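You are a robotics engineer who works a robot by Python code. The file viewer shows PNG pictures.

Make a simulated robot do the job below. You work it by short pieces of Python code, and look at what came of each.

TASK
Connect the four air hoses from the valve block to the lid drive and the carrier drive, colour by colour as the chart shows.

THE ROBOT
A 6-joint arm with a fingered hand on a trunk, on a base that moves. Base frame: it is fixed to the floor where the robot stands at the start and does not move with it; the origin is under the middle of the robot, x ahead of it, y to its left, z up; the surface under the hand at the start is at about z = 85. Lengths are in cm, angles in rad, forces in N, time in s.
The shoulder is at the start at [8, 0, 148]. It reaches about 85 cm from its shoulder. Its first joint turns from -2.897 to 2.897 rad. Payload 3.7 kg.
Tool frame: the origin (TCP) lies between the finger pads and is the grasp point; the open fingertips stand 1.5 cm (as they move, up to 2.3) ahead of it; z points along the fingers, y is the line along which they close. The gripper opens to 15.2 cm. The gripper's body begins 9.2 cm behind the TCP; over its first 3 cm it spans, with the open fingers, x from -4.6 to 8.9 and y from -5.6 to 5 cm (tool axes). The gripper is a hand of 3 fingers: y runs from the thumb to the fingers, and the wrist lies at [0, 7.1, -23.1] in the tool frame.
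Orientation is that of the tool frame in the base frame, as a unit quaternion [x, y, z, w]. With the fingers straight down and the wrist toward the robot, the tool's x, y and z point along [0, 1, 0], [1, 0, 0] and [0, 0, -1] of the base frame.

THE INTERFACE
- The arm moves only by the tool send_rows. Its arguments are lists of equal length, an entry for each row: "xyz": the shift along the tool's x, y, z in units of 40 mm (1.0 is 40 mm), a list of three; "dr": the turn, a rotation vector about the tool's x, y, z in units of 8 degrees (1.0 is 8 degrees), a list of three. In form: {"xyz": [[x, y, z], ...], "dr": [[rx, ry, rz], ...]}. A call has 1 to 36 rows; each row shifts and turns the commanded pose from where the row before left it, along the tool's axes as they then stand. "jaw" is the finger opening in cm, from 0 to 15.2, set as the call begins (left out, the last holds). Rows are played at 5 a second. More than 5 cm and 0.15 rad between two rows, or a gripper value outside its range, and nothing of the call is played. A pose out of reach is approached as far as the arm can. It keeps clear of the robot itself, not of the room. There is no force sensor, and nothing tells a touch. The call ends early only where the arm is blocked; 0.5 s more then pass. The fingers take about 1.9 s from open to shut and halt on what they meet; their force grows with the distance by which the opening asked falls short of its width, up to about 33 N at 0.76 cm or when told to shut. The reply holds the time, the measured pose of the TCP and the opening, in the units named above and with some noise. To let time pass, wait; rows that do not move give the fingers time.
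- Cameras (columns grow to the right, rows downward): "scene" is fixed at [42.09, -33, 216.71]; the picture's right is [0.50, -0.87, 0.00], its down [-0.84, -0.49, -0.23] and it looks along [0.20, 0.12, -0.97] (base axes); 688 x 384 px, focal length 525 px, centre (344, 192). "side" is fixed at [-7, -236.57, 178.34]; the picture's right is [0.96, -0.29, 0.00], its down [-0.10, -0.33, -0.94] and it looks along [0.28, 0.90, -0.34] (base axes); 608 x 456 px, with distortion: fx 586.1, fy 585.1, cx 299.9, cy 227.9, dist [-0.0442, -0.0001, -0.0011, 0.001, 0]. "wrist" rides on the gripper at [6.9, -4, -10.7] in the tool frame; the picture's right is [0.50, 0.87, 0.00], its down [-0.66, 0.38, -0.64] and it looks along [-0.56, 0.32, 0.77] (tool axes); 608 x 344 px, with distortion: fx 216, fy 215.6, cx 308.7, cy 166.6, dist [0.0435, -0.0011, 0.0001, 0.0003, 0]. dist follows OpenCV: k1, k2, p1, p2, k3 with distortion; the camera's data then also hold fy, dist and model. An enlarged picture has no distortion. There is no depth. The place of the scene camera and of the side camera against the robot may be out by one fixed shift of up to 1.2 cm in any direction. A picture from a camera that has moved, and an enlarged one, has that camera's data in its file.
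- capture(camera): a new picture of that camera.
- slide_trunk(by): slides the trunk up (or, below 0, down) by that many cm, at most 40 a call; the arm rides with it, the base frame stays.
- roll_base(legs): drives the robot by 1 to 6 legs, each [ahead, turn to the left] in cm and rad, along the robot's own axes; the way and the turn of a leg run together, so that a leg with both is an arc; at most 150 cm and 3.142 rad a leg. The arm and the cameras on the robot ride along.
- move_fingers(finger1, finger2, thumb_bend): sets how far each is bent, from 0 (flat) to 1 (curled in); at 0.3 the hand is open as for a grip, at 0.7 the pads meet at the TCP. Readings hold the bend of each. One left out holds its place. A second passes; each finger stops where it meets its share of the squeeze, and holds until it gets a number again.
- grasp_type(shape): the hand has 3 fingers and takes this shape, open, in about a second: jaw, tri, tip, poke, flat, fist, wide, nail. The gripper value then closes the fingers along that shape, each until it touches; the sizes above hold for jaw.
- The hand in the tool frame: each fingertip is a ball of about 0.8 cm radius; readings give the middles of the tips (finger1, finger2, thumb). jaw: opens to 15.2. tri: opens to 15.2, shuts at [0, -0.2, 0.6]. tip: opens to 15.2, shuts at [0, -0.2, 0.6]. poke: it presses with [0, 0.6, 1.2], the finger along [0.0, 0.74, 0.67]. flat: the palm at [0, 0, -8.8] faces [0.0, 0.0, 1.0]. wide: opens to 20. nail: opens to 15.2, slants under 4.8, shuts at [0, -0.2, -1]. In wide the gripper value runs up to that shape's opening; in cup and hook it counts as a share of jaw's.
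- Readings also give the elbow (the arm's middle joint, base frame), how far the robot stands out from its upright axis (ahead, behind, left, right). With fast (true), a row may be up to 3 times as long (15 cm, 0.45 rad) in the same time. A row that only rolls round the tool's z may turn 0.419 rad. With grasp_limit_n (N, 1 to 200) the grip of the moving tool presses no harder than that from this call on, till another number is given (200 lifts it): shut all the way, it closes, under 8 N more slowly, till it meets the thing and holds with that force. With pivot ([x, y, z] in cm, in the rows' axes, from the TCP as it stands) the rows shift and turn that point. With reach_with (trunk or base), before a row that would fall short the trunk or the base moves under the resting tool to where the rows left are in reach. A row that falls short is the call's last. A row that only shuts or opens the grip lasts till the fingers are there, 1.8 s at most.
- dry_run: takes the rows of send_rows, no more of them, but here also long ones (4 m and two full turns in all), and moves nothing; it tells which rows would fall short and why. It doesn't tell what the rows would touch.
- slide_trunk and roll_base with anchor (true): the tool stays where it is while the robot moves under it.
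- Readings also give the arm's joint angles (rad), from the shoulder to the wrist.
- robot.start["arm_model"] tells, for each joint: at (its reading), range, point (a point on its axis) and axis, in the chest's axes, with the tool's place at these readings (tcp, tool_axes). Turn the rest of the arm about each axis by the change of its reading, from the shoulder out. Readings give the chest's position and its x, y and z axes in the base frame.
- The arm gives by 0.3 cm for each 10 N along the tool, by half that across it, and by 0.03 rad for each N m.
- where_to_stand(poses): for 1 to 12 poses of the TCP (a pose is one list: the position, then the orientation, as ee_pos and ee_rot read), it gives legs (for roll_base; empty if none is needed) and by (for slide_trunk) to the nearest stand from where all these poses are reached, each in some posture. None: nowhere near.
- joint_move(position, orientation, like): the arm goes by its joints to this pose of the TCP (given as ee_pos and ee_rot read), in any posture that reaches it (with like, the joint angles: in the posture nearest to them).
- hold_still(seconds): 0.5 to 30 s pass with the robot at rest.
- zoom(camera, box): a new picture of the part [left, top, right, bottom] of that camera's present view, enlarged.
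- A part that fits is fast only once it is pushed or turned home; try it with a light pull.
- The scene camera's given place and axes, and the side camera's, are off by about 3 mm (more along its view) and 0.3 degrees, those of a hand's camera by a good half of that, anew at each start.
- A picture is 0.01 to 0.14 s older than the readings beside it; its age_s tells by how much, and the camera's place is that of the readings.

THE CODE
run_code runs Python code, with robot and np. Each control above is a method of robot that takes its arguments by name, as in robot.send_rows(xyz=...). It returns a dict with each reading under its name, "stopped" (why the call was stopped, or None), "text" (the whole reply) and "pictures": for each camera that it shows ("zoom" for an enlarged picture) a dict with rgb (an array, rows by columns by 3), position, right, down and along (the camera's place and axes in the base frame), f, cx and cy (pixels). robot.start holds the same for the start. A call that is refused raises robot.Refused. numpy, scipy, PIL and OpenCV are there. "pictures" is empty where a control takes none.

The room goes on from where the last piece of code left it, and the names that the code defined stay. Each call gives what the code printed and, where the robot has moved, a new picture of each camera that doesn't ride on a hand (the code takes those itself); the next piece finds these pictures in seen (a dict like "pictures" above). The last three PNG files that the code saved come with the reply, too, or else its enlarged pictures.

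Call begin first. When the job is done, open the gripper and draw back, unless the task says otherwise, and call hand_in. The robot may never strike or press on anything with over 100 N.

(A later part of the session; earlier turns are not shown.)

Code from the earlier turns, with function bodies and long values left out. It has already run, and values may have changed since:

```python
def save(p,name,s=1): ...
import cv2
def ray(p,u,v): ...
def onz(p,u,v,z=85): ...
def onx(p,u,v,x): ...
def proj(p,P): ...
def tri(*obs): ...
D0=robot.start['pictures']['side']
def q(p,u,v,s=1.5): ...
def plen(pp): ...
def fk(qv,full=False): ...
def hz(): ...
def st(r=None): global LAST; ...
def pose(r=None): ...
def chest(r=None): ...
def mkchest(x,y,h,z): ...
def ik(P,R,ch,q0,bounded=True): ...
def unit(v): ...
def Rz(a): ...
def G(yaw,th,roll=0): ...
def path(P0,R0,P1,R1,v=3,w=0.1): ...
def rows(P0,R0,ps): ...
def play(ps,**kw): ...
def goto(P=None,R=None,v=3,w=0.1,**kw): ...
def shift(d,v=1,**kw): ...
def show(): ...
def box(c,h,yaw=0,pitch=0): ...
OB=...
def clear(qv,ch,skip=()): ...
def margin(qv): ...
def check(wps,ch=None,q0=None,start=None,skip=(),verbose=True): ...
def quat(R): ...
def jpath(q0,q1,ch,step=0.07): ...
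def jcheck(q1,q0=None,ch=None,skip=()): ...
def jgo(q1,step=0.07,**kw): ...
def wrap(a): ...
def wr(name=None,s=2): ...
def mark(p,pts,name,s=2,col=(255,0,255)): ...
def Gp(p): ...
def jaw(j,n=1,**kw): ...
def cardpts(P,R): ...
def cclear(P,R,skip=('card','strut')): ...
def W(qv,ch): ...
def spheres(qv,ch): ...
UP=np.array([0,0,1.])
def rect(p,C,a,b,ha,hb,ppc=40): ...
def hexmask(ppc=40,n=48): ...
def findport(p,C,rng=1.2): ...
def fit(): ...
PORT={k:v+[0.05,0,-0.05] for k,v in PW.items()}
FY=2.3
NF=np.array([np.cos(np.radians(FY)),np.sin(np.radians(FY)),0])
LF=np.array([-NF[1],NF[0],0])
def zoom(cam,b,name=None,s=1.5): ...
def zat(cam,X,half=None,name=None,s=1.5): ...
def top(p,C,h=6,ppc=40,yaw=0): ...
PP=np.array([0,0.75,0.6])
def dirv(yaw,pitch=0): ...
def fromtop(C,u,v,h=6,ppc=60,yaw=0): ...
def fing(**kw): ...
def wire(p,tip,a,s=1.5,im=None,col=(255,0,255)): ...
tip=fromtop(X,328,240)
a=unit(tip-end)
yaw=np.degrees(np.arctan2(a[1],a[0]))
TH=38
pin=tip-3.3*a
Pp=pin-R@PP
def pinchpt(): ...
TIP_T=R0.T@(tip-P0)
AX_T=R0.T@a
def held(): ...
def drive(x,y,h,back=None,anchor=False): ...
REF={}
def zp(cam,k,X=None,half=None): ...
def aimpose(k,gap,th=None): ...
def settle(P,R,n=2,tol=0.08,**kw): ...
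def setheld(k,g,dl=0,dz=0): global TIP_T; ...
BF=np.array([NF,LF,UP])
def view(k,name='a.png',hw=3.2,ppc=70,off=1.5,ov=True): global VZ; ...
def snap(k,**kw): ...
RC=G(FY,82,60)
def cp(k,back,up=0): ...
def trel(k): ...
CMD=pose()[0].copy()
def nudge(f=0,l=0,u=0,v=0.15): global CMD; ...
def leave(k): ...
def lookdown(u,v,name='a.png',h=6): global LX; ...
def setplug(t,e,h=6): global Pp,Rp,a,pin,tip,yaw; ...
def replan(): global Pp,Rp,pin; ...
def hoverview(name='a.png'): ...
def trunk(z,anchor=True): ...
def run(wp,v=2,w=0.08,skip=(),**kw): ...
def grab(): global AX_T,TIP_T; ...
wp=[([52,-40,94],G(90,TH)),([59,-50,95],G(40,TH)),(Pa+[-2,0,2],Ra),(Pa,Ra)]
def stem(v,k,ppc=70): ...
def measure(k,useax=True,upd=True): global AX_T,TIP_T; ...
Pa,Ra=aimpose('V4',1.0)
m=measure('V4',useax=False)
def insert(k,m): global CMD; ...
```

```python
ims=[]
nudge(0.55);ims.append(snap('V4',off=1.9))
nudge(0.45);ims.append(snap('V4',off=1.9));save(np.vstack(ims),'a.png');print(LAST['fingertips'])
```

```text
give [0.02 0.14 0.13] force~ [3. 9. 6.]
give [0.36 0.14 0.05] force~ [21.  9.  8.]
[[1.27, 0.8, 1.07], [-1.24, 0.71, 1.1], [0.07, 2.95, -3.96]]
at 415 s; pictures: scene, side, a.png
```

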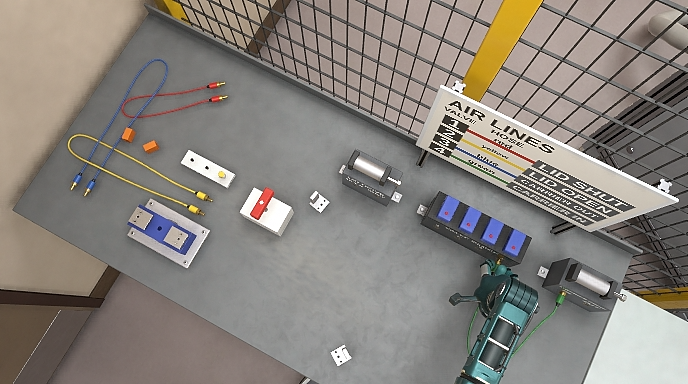

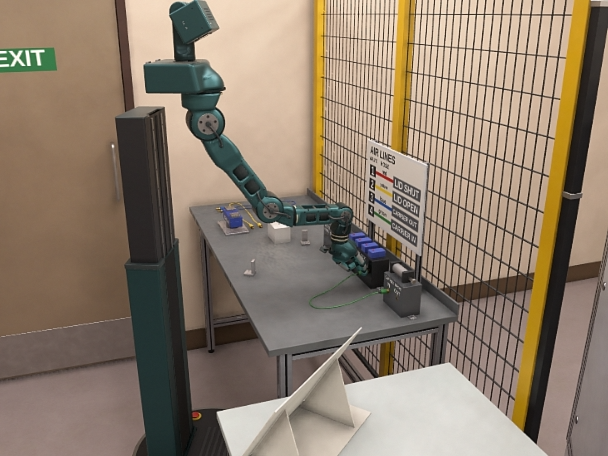

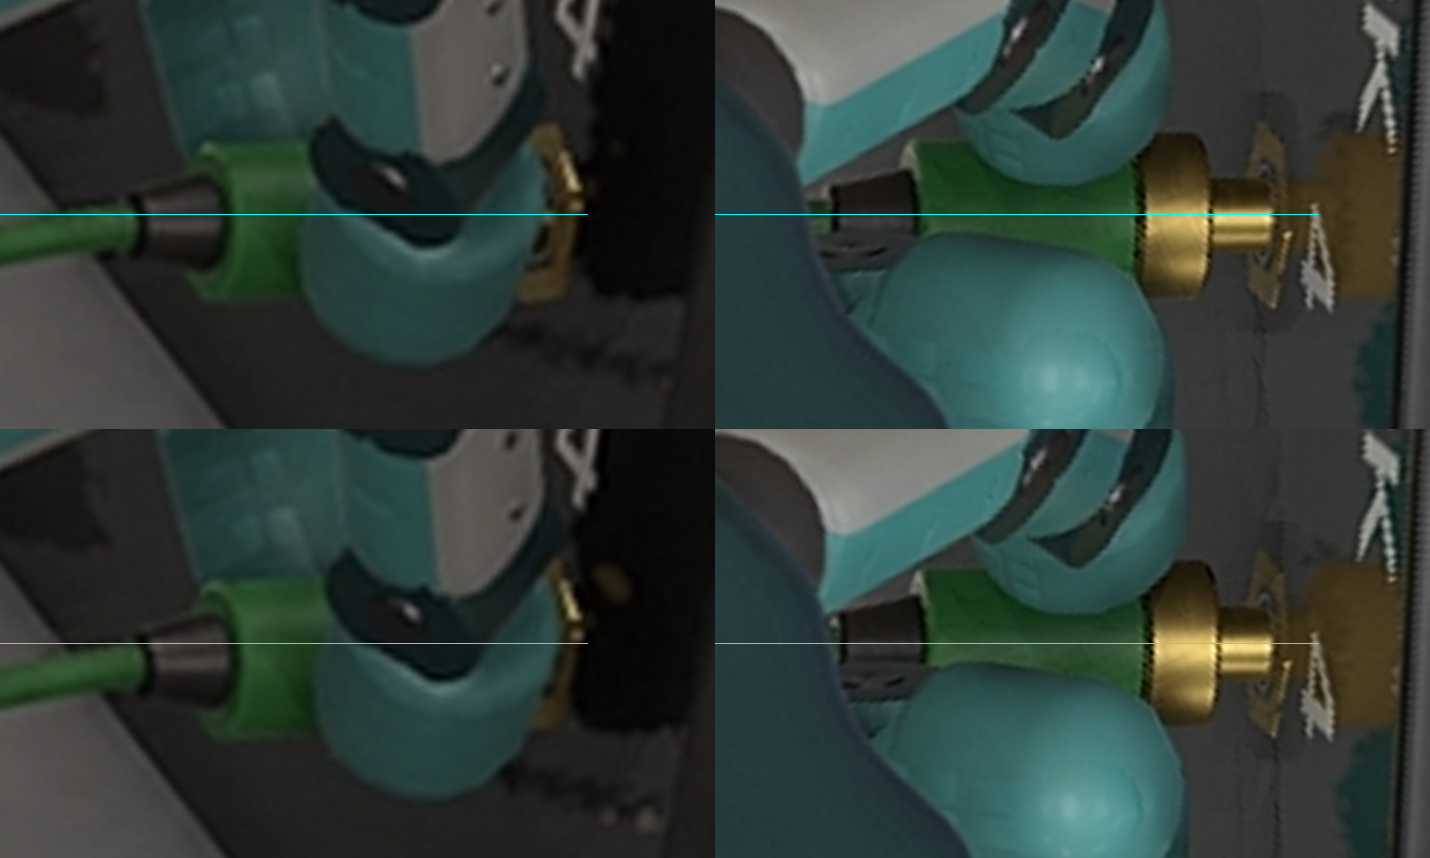

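```python
def release():
    fing(finger1=0.6,finger2=0.6)
    P0,R0=pose();goto(P0+[-3,0,5],R0,v=1.5)
def cage(k,tz=143):
    global CMD
    jaw(3.8)
    if not run([(cp(k,8,7),RC)]): return False
    trunk(tz)
    if not run([(cp(k,4.3,4),RC),(cp(k,4.25,-0.03),RC)],v=1.2): return False
    settle(cp(k,4.25,-0.03),RC,n=1);CMD=pose()[0].copy()
    im=snap(k);print(trel(k));save(im,'a.png');return True
def press(k):
    jaw(0,grasp_limit_n=200);st();print(trel(k).mean(0),LAST['bend']);ims=[snap(k)]
    nudge(0.9);print(trel(k).mean(0));ims.append(snap(k))
    nudge(0.55);print(trel(k).mean(0));ims.append(snap(k))
    save(np.vstack(ims),'b.png',0.8)
nudge(-0.35,v=.2);release()
if cage('V4'): press('V4')
```

```text
give [0.05 0.12 0.01] force~ [3. 8. 1.]
bend [0.6, 0.6, 1.0] [[2.31, 1.24, 0.72], [-2.32, 1.42, 0.72], [0.07, 2.95, -3.96]]
off by [-0.16 -0.21  0.18] 0.0
[ 63.59 -59.38  97.62] err 0.0 clear (4.9, 'valve', 24) margin 0.19 q [-0.15 -0.09  0.    1.44  1.19 -0.89 -0.27]
trunk None 143.26
[ 67.29 -59.23  94.62] err 0.0 clear (3.7, 'valve', 23) margin 1.04 q [-0.18  0.    0.    1.4   1.14 -0.89 -0.18]
[ 67.34 -59.23  90.59] err 0.0 clear (2.1, 'table', 21) margin 1.14 q [-0.18  0.06  0.    1.17  1.28 -0.83 -0.4 ]
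[[-3.9  -0.11  2.77]
 [-4.41 -2.28 -1.22]
 [-4.52  2.32 -1.3 ]]
[-4.48 -0.11  0.08] [0.7, 0.7, 0.68]
give [ 0.77  0.01 -0.17] force~ [25.  0. -8.]
[-4.21  0.01  0.16]
give [ 0.92  0.09 -0.12] force~ [31.  6. -4.]
[-3.81 -0.07  0.11]
at 436 s; pictures: scene, side, a.png, b.png
```

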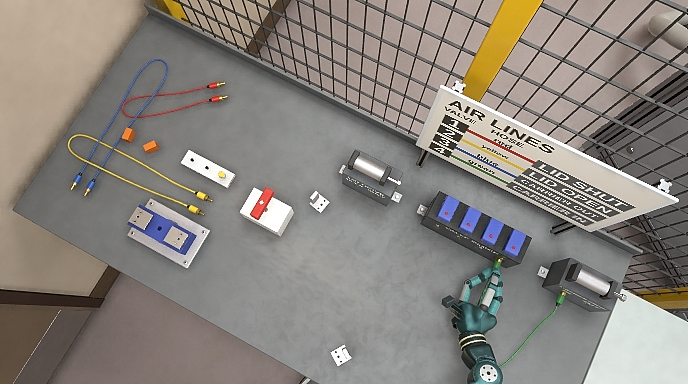

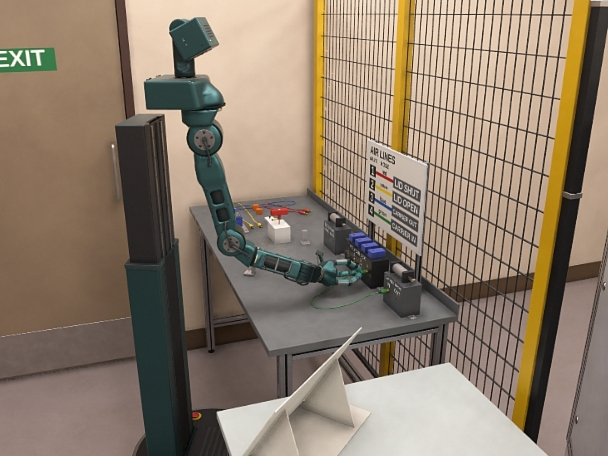

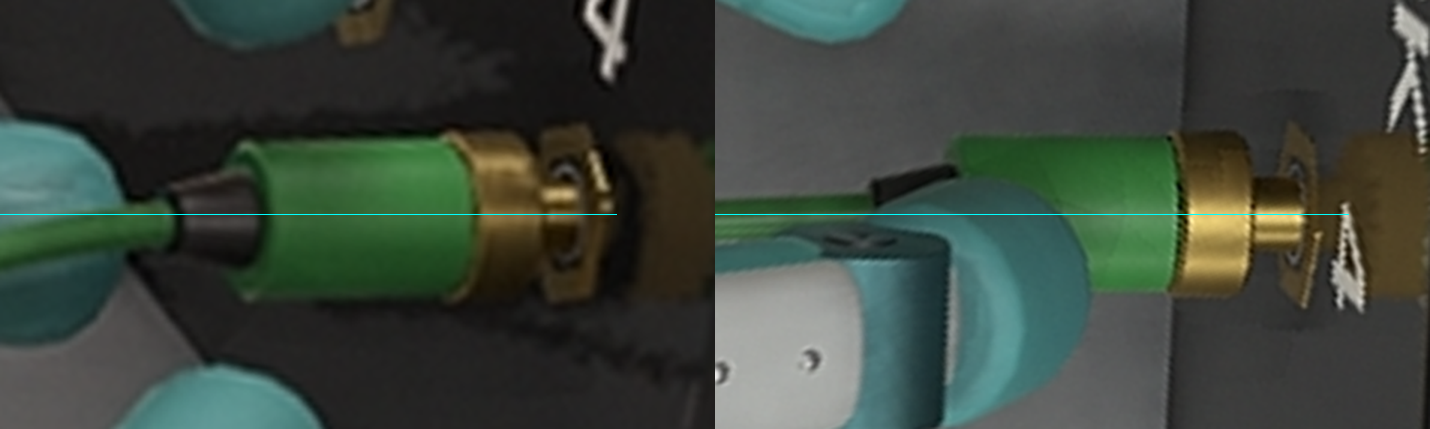

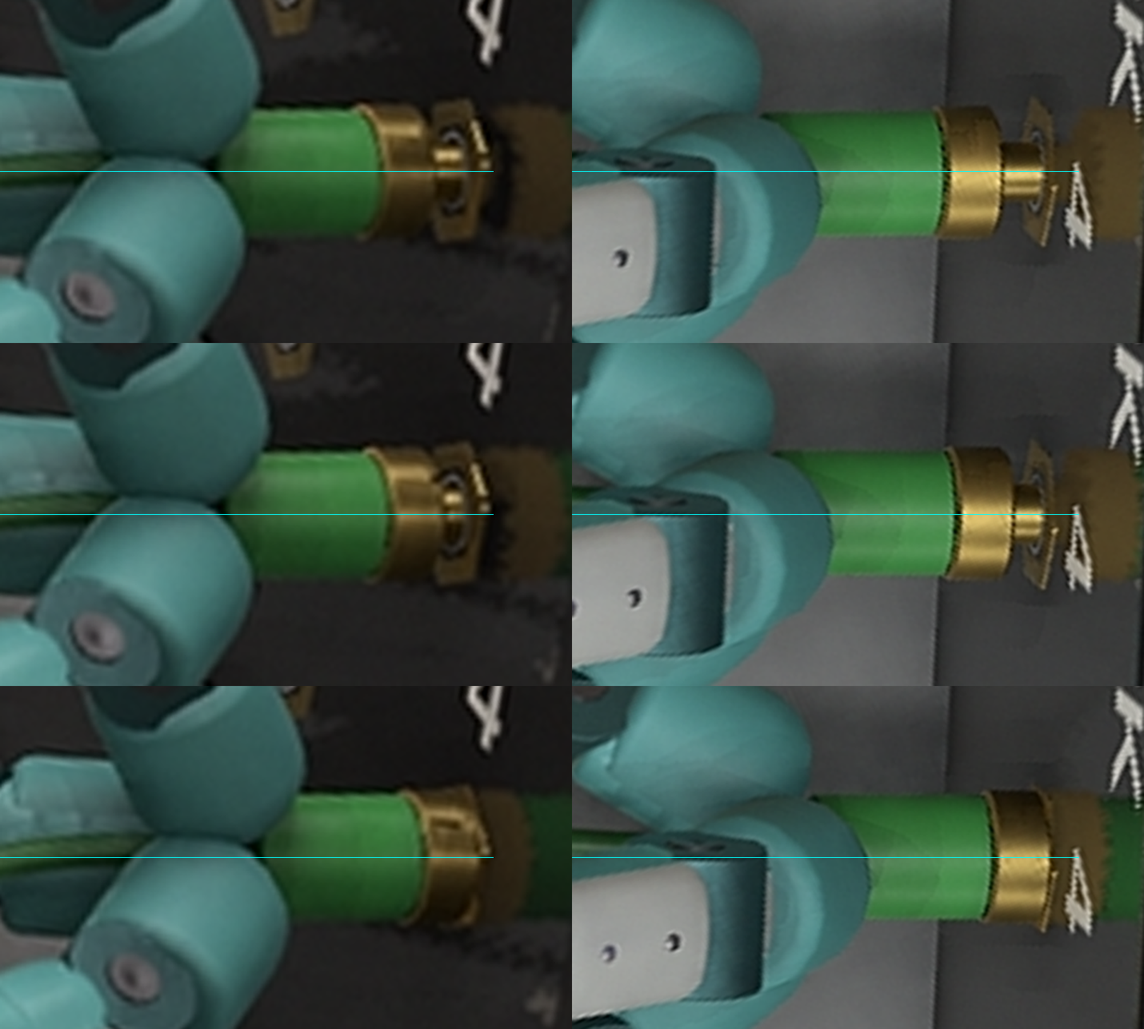

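```python
def finish(k,extra=0.2):
    nudge(extra);ims=[snap(k)]
    g=(CMD-pose()[0])@NF
    nudge(-g-0.25,v=.25);ims.append(snap(k))
    jaw(3.8);st();ims.append(snap(k));save(np.vstack(ims),'c.png',0.8)
def leave(k):
    goto(cp(k,5.5,5),RC,v=1.2);goto(cp(k,9,9),RC,v=2);trunk(148)
finish('V4');leave('V4')
run([([58,-62,104],G(FY,55))]);show()
```

```text
give [ 1.11  0.09 -0.12] force~ [37.  6. -3.]
give [-0.04  0.01 -0.03] force~ [-2.  1. -2.]
trunk None 147.78
[ 58. -62. 104.] err 0.0 clear (9.0, 'valve', 23) margin 0.2 q [-0.3  -0.05  0.    2.12  0.03 -1.81 -0.1 ]
t 448.1 tcp [58.11, -62.08, 104.01] q [-0.293, -0.056, 0.0, 2.128, 0.042, -1.803, -0.11] base [9.44, -57.75, -0.375] chest z 147.78 tips [[2.25, 1.35, 0.69], [-2.43, 1.41, 0.65], [0.02, -2.7, 0.59]]
at 448 s; pictures: scene, side, c.png
```

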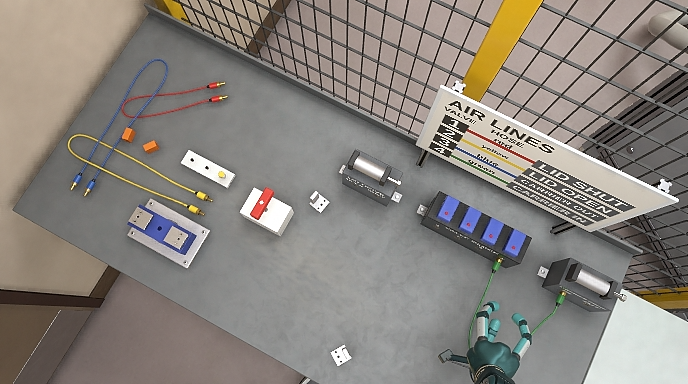

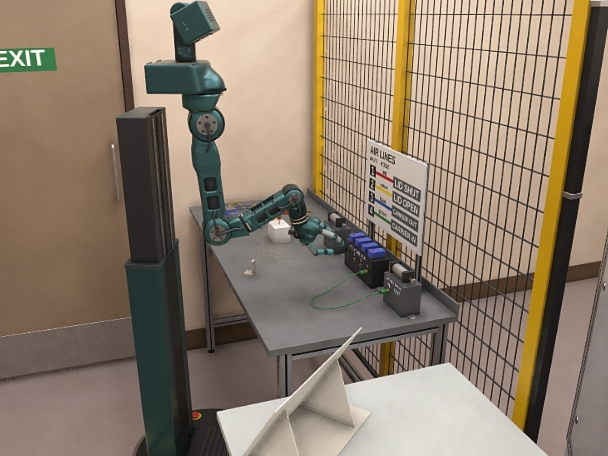

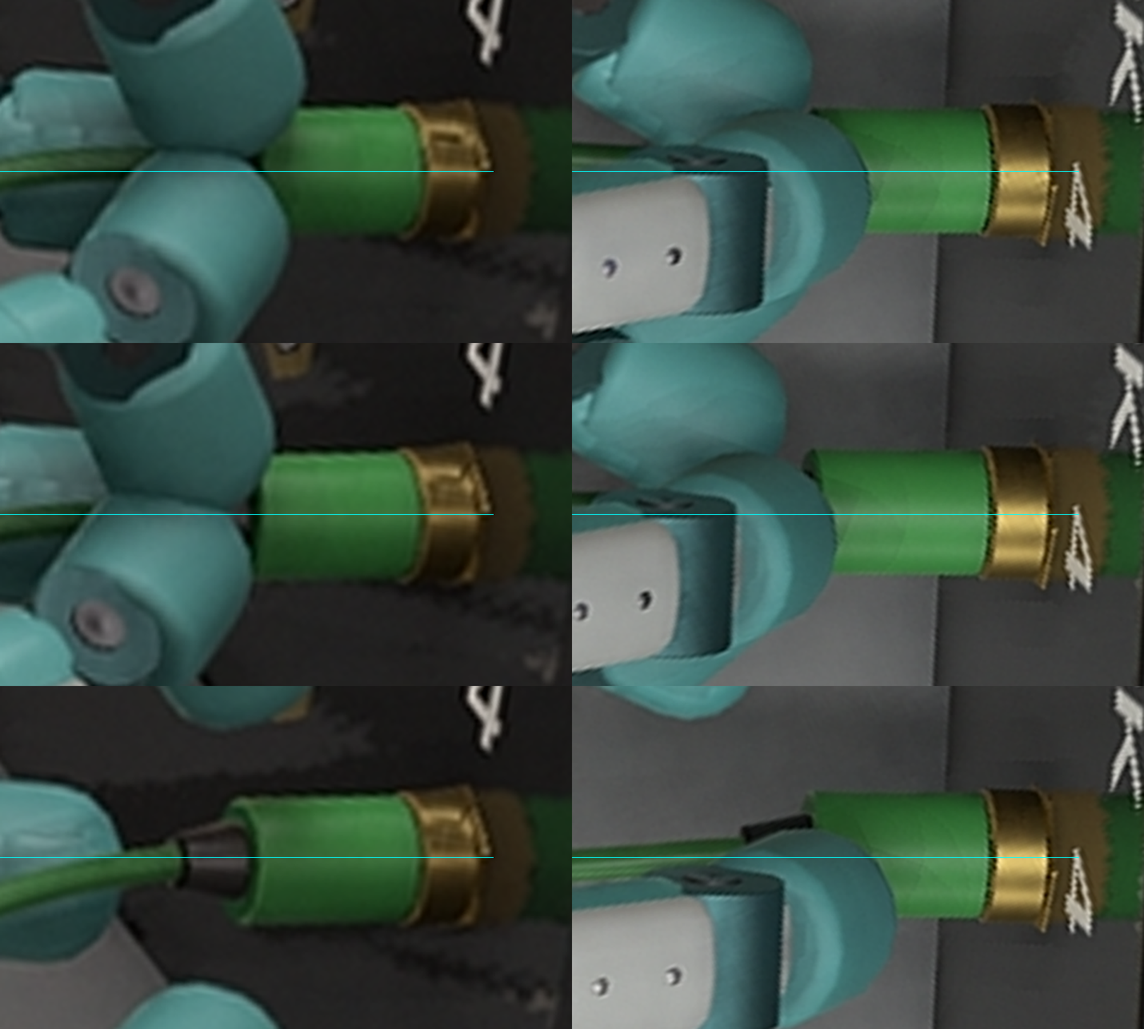

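```python
z=zoom('scene',[55,110,170,200]);save(z,'a.png',1.6)
z=zoom('scene',[100,55,235,135]);save(z,'b.png',1.6)
z=zoom('scene',[50,40,330,280]);C=np.array([56,25,85.5]);im=top(z,C,32,16)
for gx in range(30,90,10):
    for gy in range(0,60,10):
        u=int((C[1]-gy+32)*16);v=int((C[0]-gx+32)*16);cv2.drawMarker(im,(u,v),(255,255,255),0,8);cv2.putText(im,f'{gx},{gy}',(u+3,v-3),0,.35,(255,255,255))
save(im,'c.png')
```

```text
at 448 s; pictures: a.png, b.png, c.png
```

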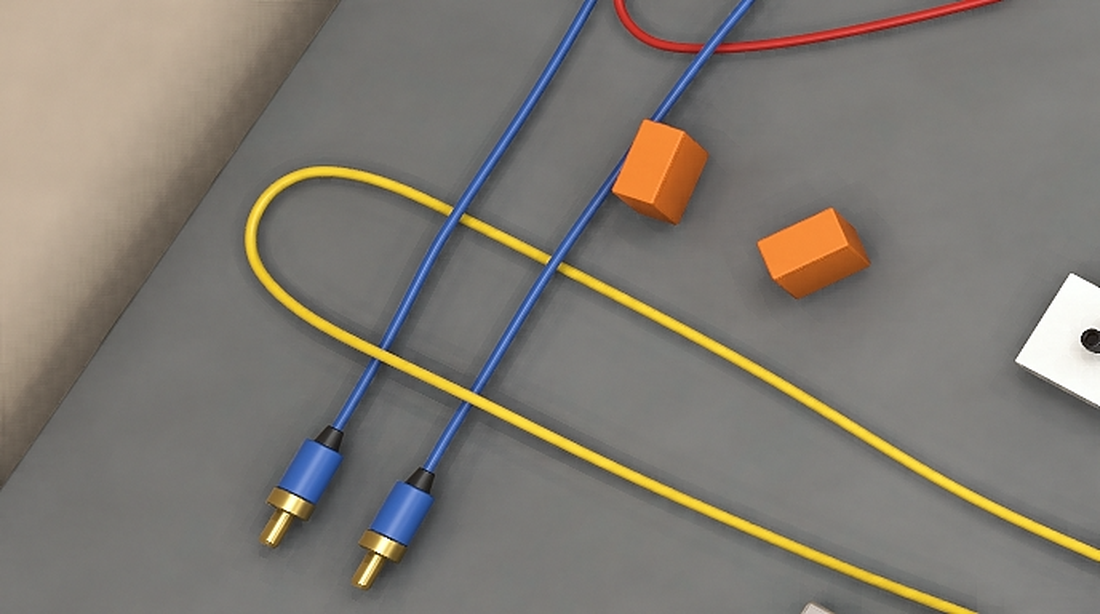

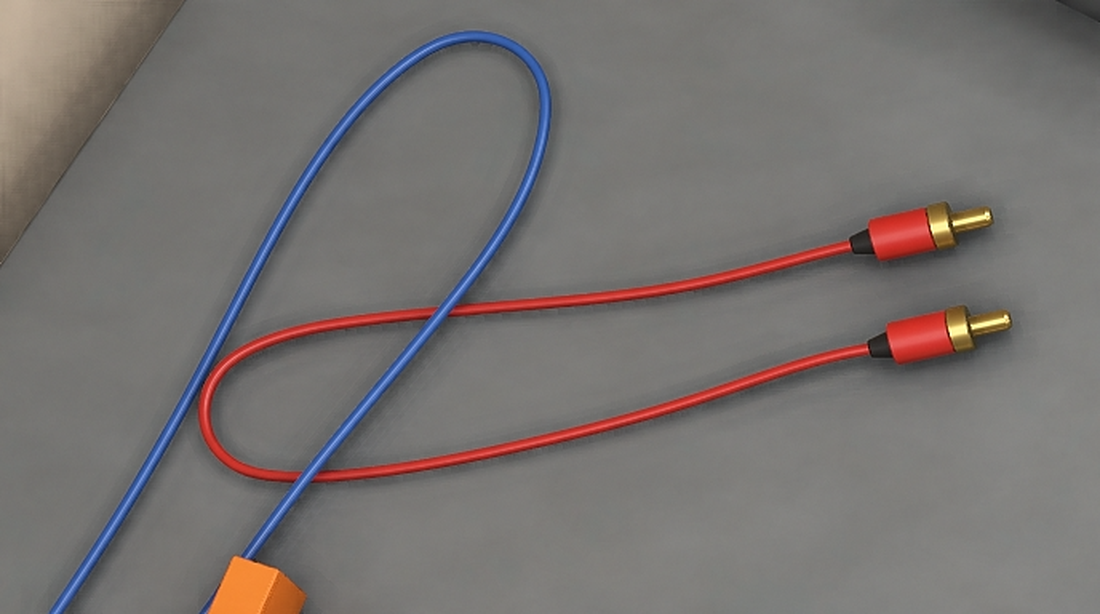

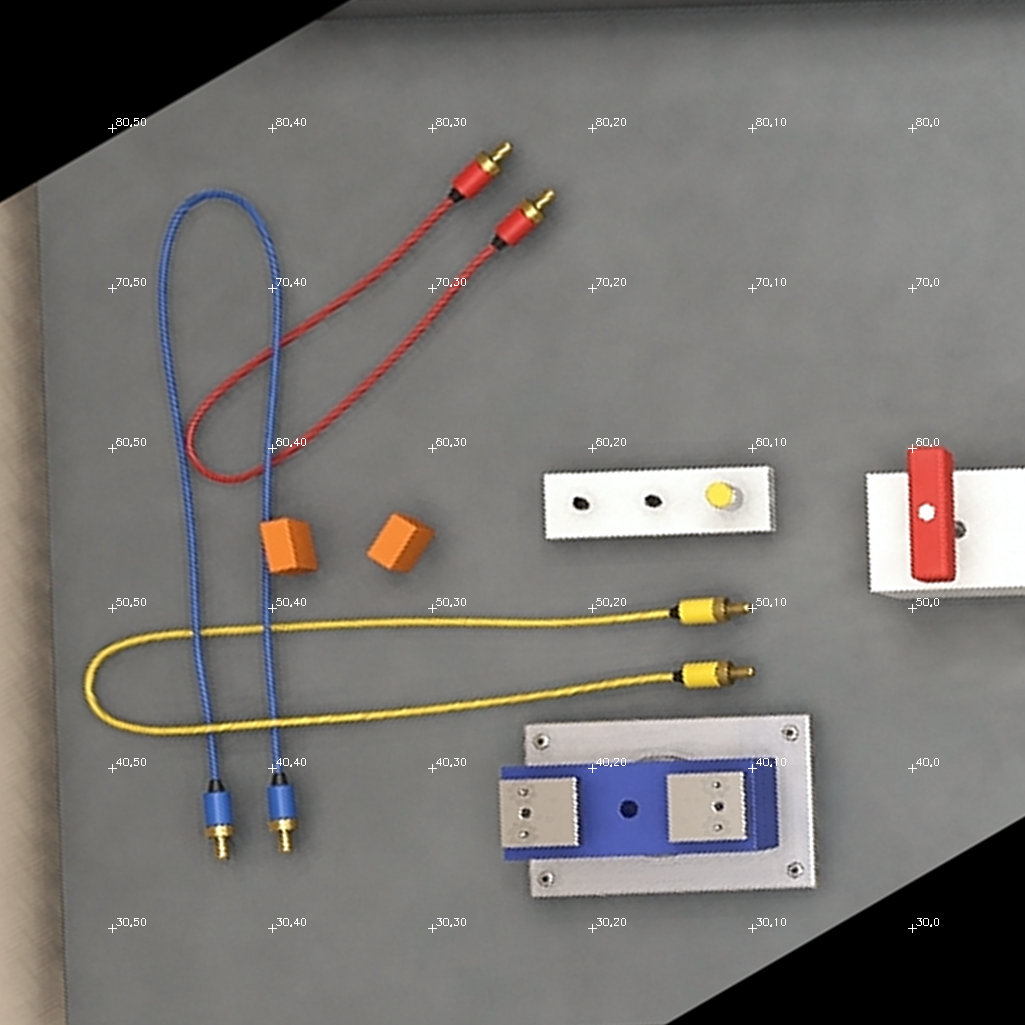

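```python
for k in ('LO','LS'):
    z=zat('side',PORT[k]);X,s=findport(z,PORT[k],rng=1.6);print(k,(X-PORT[k])@np.array([LF,UP]).T,round(s,2))
print('wall foot',onz(D0,170,352,0),onz(D0,200,349,0),onz(D0,30,379,0))
QV=np.array([0,0.45,0,2.35,0,-1.95,0])
if jcheck(QV)>3: jgo(QV)
print(LAST['stands out'])
for k in ('LO','LS'):
    z=zat('side',PORT[k]);X,s=findport(z,PORT[k],rng=1.6);print(k,(X-PORT[k])@np.array([LF,UP]).T,round(s,2))
    if s>.85: REF[k,'side']=PORT[k]-X
zs1=zat('scene',np.array([44,22,88.]),75,'a.png');zd1=zat('side',np.array([44,22,88.]),50,'b.png')
```

```text
LO [-0.85  1.3 ] 0.33
LS [-0.88  0.47] 0.48
wall foot [ 6.6  57.97  0.  ] [23.33 56.32  0.  ] [-66.91  51.8    0.  ]
jcheck clear (13.3, 'valve', 23) min tcp z 104.2 end [ 66.16 -80.11 134.47] [ 0.93 -0.37 -0.02]
[62.9, 26.8, 30.4, 30.4]
LO [-0.88  0.55] 0.9
LS [-0.9   0.55] 0.9
at 450 s; pictures: scene, side, a.png, b.png
```

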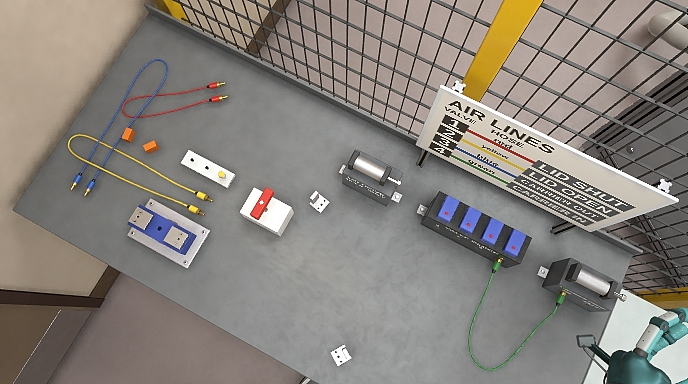

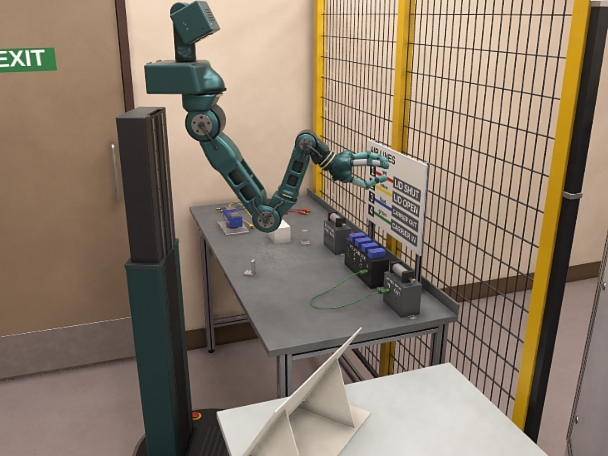

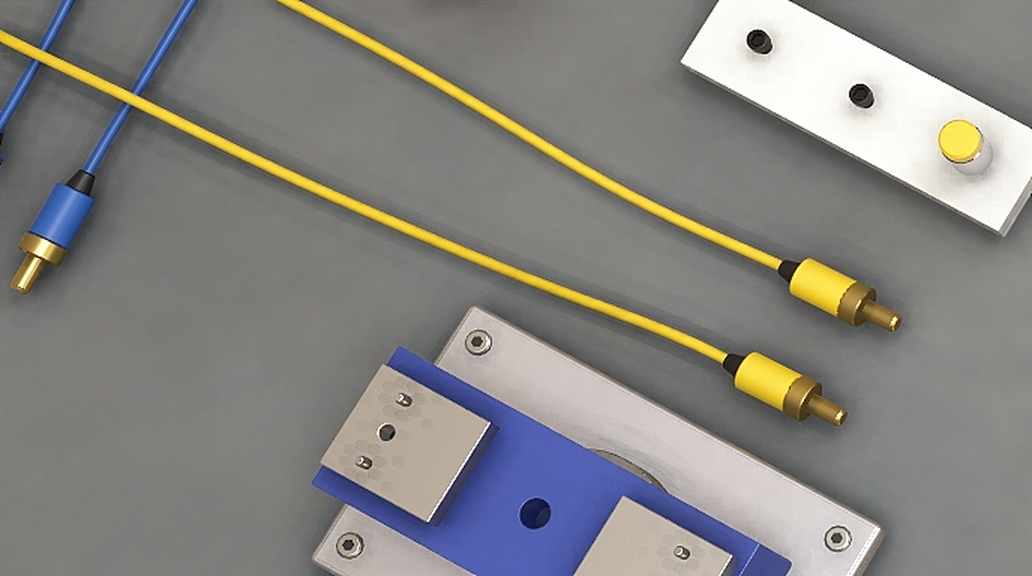

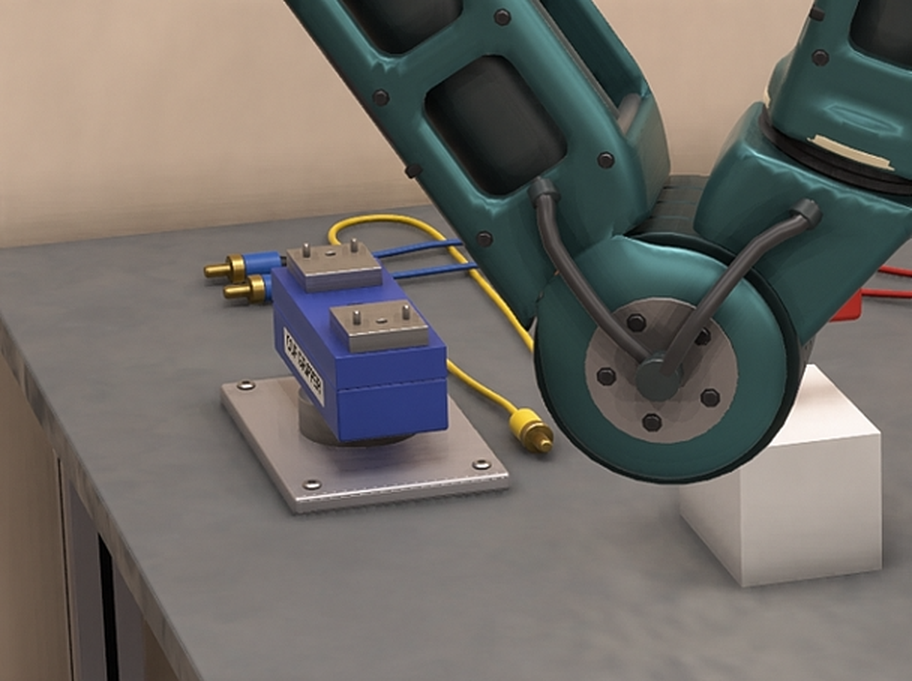

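```python
OB['wall']=box([20,61.5,120],[200,5,120],2.3)
OB['fix']=box([37.5,15.5,90.3],[2.9,8.3,3.3],2.0);OB['fixb']=box([37.7,15.1,85.4],[5.4,8.9,0.45],2.0)
OB['key']=box([55.3,-2.7,88.3],[3.8,5.3,3.3],2);OB['key2']=box([55,-2.7,96],[4,1.3,4],2);OB['scr']=box([56.5,15.6,86.8],[2.1,7.1,1.8],2)
OB['pad1']=box([53.7,38.1,86.4],[1.6,1.1,1.4]);OB['pad2']=box([53.9,31.3,86.4],[1.6,1.1,1.4],-30)
OB['br1']=box([33.8,-37,87.7],[2.5,2.5,2.8]);OB['br2']=box([63.5,-13.4,87.7],[2.5,2.5,2.8])
def spheres(qv,ch):
    c,C=ch;T,Rt,p=fk(qv,True);L=[]
    for a_,b,r in [(p[1],p[3],6),(p[3],p[5],5),(p[5],p[6],4.5)]:
        for s in np.linspace(0,1,7): L.append((a_+(b-a_)*s,r))
    L+=[(T+Rt@[0,0,-11.5],5.2),(T+Rt@[6.9,-4,-11.7],2.0)]
    for t in LAST['fingertips']: L.append((T+Rt@t,0.7))
    for t,an in zip(LAST['fingertips'],np.radians([30,150,270])):
        e=np.array([np.cos(an),np.sin(an),0]);r=max(np.array(t)@e,-0.6);rk=4.3+.85*(r-.8) if r<3 else 6.2+.3*(r-3)
        L.append((T+Rt@(e*rk+[0,0,-3.7]),1.15));L.append((T+Rt@(e*(rk+4.6)/2+[0,0,-6.2]),1.1))
    return np.array([c+C@x for x,r in L]),np.array([r for x,r in L])
drive(6,0,15,back=True);show()
lookdown(196,209)
```

```text
drive None [5.6, -1.5, 0.304]
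t 460.7 tcp [63.87, 16.73, 134.4] q [-0.005, 0.456, 0.0, 2.347, -0.007, -1.96, 0.0] base [5.6, -1.5, 0.304] chest z 147.68 tips [[2.25, 1.35, 0.69], [-2.43, 1.41, 0.65], [0.02, -2.7, 0.59]]
[46.19 12.41 85.75]
at 461 s; pictures: scene, side, a.png
```

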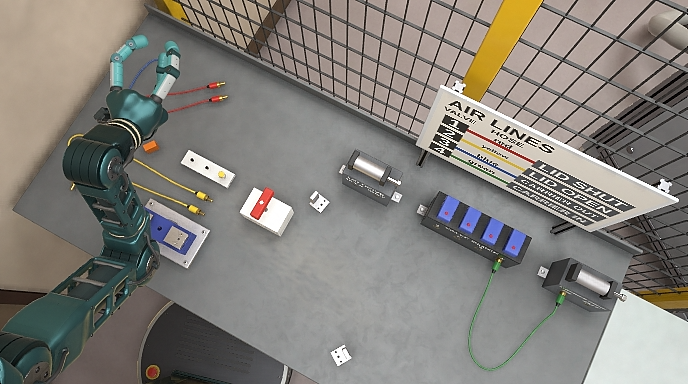

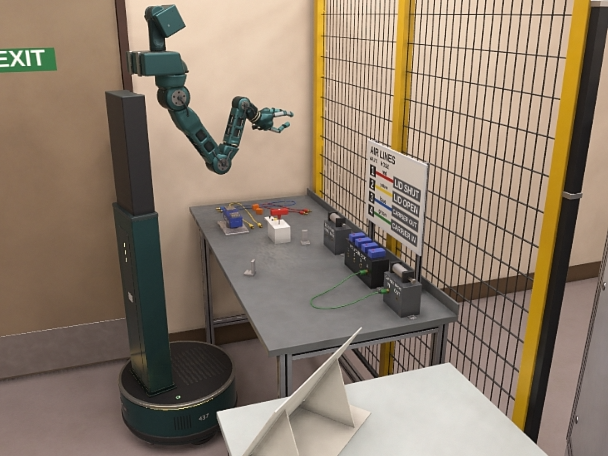

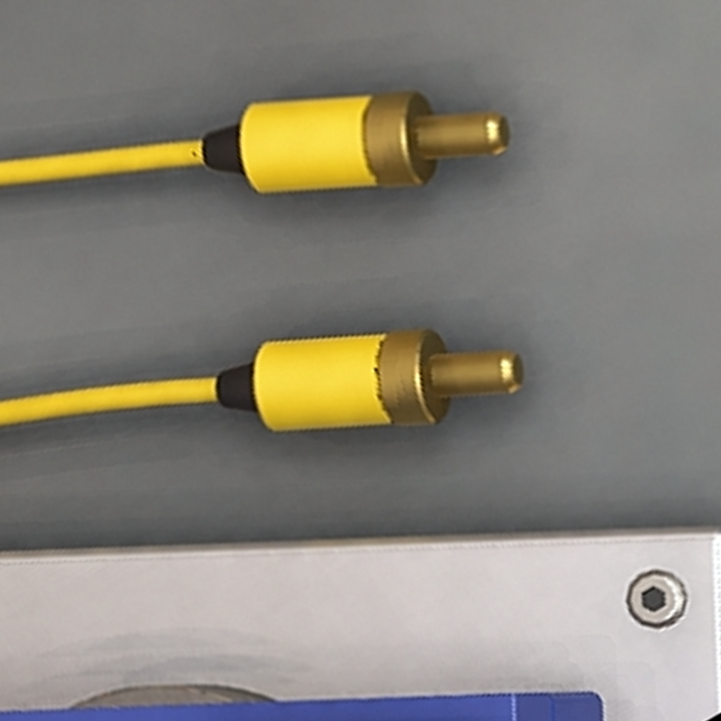

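```python
fing(thumb_bend=1.0);fing(finger1=0.625,finger2=0.625)
setplug((521,371),(220,390))
Rp=G(yaw-22,TH);pin=tip-3.1*a;Pp=pin-Rp@PP
qh,e=ik(Pp+[2,0,16],G(yaw-22,TH),chest(),[-0.2,0.3,0,1.6,0,-1.8,2.2]);print(qh,e)
qm=np.array(LAST['joint angles']);qm[6]=qh[6]
jcheck(qm);jcheck(qh,qm)
check([(Pp+[1,0,6],Rp),(Pp+[0,0,2.5],Rp),(Pp+[0,0,0.1],Rp)],q0=qh,start=(Pp+[2,0,16],Rp),skip=('table',))
```

```text
bend [0.6, 0.6, 1.0] [[2.25, 1.35, 0.69], [-2.43, 1.41, 0.65], [-0.03, 2.94, -4.29]]
bend [0.62, 0.62, 1.0] [[1.95, 1.24, 0.57], [-2.04, 1.18, 0.49], [0.02, 2.99, -3.97]]
tip [46.01  9.72 85.75] yaw -86.4 len 5.03
[-0.21  0.43  0.    1.51  0.02 -1.92  2.41] 2.7253246312258643e-14
jcheck clear (19.4, 'fix', 6) min tcp z 122.2 end [ 55.34   7.56 122.17] [ 0.37 -0.34 -0.87]
jcheck clear (9.3, 'fix', 24) min tcp z 101.8 end [ 48.12  13.73 101.76] [-0.19 -0.58 -0.79]
[47.11 13.73 91.76] err 0.0 clear (2.4, 'fix', 28) margin 0.17 q [-0.22  0.38  0.    1.21  0.02 -1.56  2.41]
[46.11 13.73 88.26] err 0.0 clear (-0.0, 'fix', 28) margin 0.51 q [-0.23  0.37  0.    1.09  0.02 -1.43  2.42]
[46.11 13.73 85.86] err 0.0 clear (-0.0, 'fix', 28) margin 0.58 q [-0.23  0.4   0.    0.95  0.02 -1.32  2.42]
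at 464 s; pictures: scene, side
```

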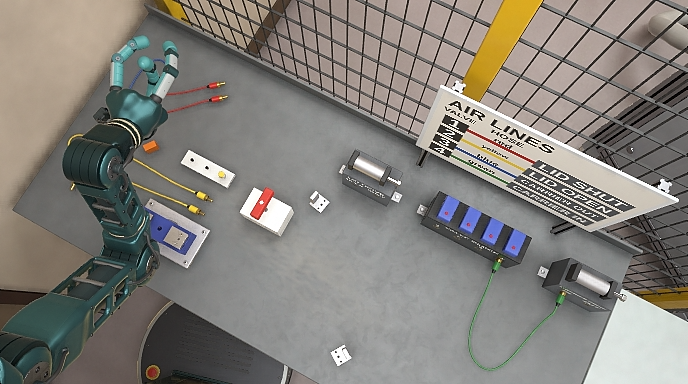

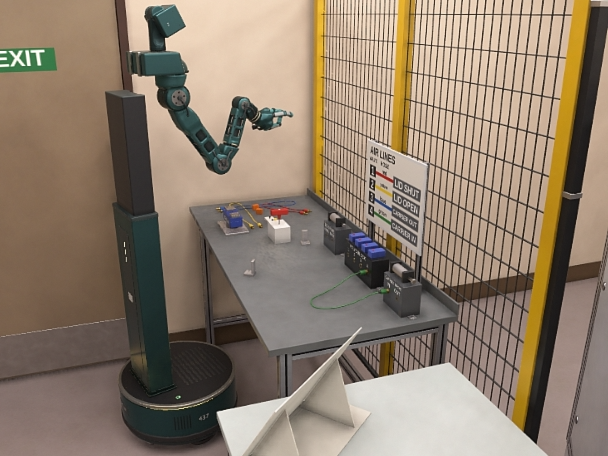

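```python
Rp=G(yaw-32,41);pin=tip-3.1*a;Pp=pin-Rp@PP
qh,e=ik(Pp+[2,0,16],Rp,chest(),qh);print(qh,e)
qm[6]=qh[6]
jgo(qm,step=0.12);jgo(qh)
check([(Pp+[1,0,6],Rp),(Pp+[0,0,2.5],Rp),(Pp+[0,0,0.1],Rp)],skip=('table',))
run([(Pp+[0.5,0,7],Rp),(Pp+[0.0,0,4.5],Rp)]);show()
z=zat('wrist',pin,110);save(wire(z,tip,a),'a.png');z=zat('scene',pin);save(wire(z,tip,a),'b.png');z=zat('side',pin+[0,0,4]);save(wire(z,tip,a),'c.png')
```

```text
[-0.19  0.48  0.    1.39 -0.01 -1.89  2.56] 2.5895099140284035e-14
[47.27 13.66 91.71] err 0.0 clear (2.8, 'fix', 28) margin 0.2 q [-0.2   0.46  0.    1.07 -0.01 -1.53  2.57]
[46.27 13.66 88.21] err 0.0 clear (0.7, 'fix', 28) margin 0.42 q [-0.21  0.46  0.    0.93 -0.01 -1.4   2.58]
[46.27 13.66 85.81] err 0.0 clear (0.2, 'fixb', 24) margin 0.42 q [-0.21  0.5   0.    0.74 -0.01 -1.26  2.58]
[46.77 13.66 92.71] err 0.0 clear (3.2, 'fix', 28) margin 0.19 q [-0.21  0.43  0.    1.14 -0.01 -1.59  2.58]
[46.27 13.66 90.21] err 0.0 clear (1.0, 'fix', 28) margin 0.42 q [-0.21  0.43  0.    1.04 -0.01 -1.49  2.58]
t 474.9 tcp [46.27, 13.68, 90.38] q [-0.213, 0.44, 0.0, 1.035, -0.007, -1.494, 2.585] base [5.6, -1.5, 0.304] chest z 147.68 tips [[1.95, 1.24, 0.57], [-2.07, 1.1, 0.62], [0.02, 2.99, -3.97]]
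at 475 s; pictures: scene, side, a.png, b.png, c.png
```

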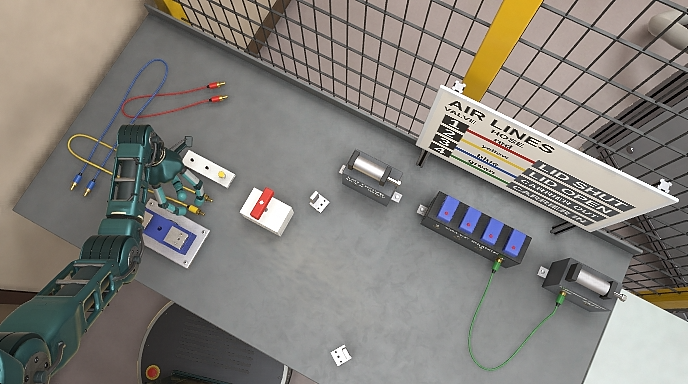

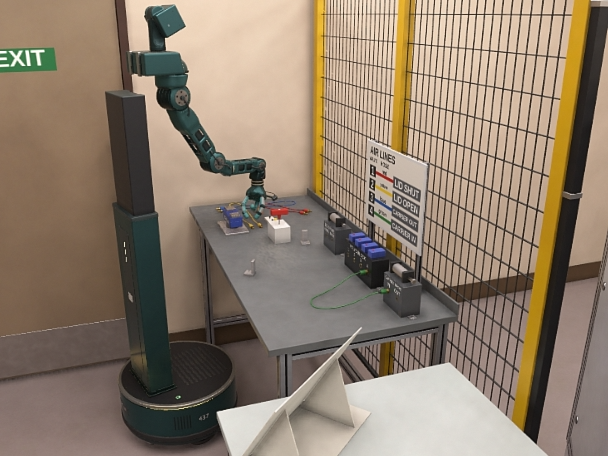

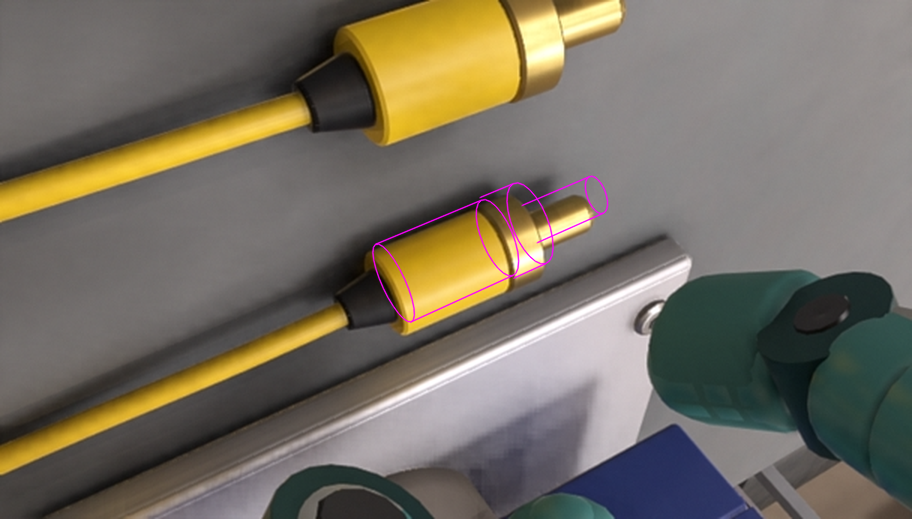

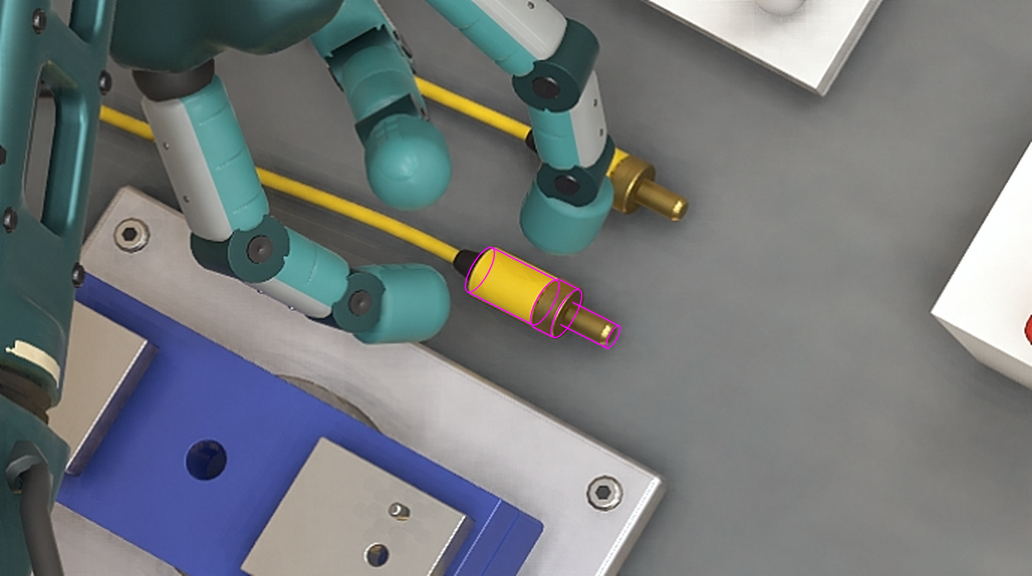

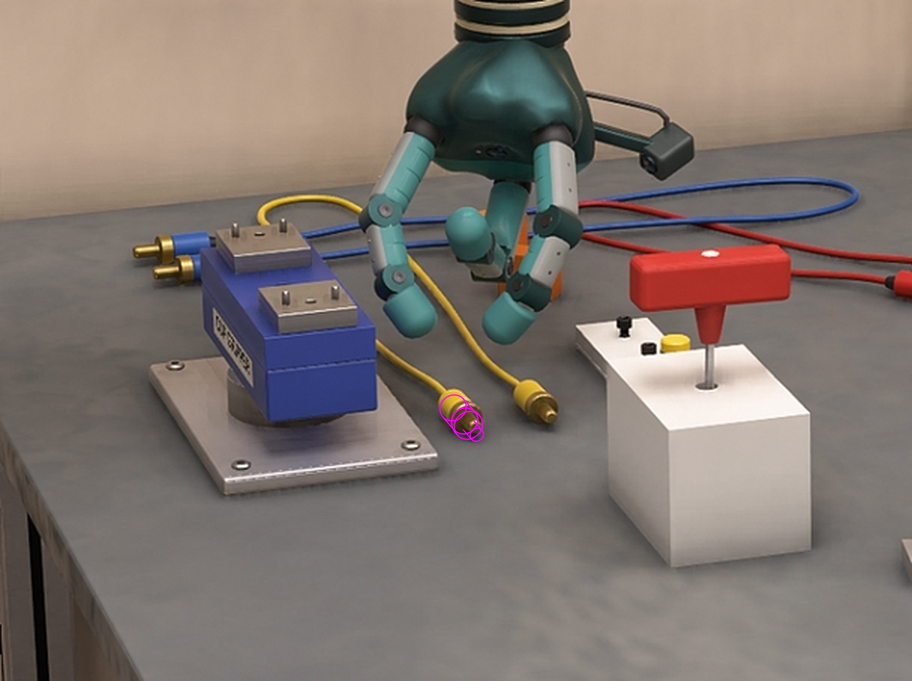

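```python
tip=tip+[-.1,.15,0];pin=tip-3.1*a;Pp=pin-Rp@PP
grab();show()
z=zat('wrist',pinchpt(),80);save(wire(z,*held()),'a.png');z=zat('scene',pinchpt());save(wire(z,*held()),'b.png')
```

```text
bend [0.64, 0.63, 1.0] [[1.38, 0.79, 1.08], [-1.59, 0.91, 1.18], [0.02, 2.99, -3.97]]
pinch [45.4  12.84 85.92] want [45.71 12.97 85.75]
[[1.49, 0.92, 1.31], [-1.07, 0.66, 1.33]]
t 480.9 tcp [46.31, 13.7, 88.3] q [-0.218, 0.457, 0.0, 0.925, -0.016, -1.395, 2.588] base [5.6, -1.5, 0.304] chest z 147.68 tips [[1.49, 0.92, 1.31], [-1.07, 0.66, 1.33], [0.02, 2.99, -3.97]]
at 481 s; pictures: scene, side, a.png, b.png
```

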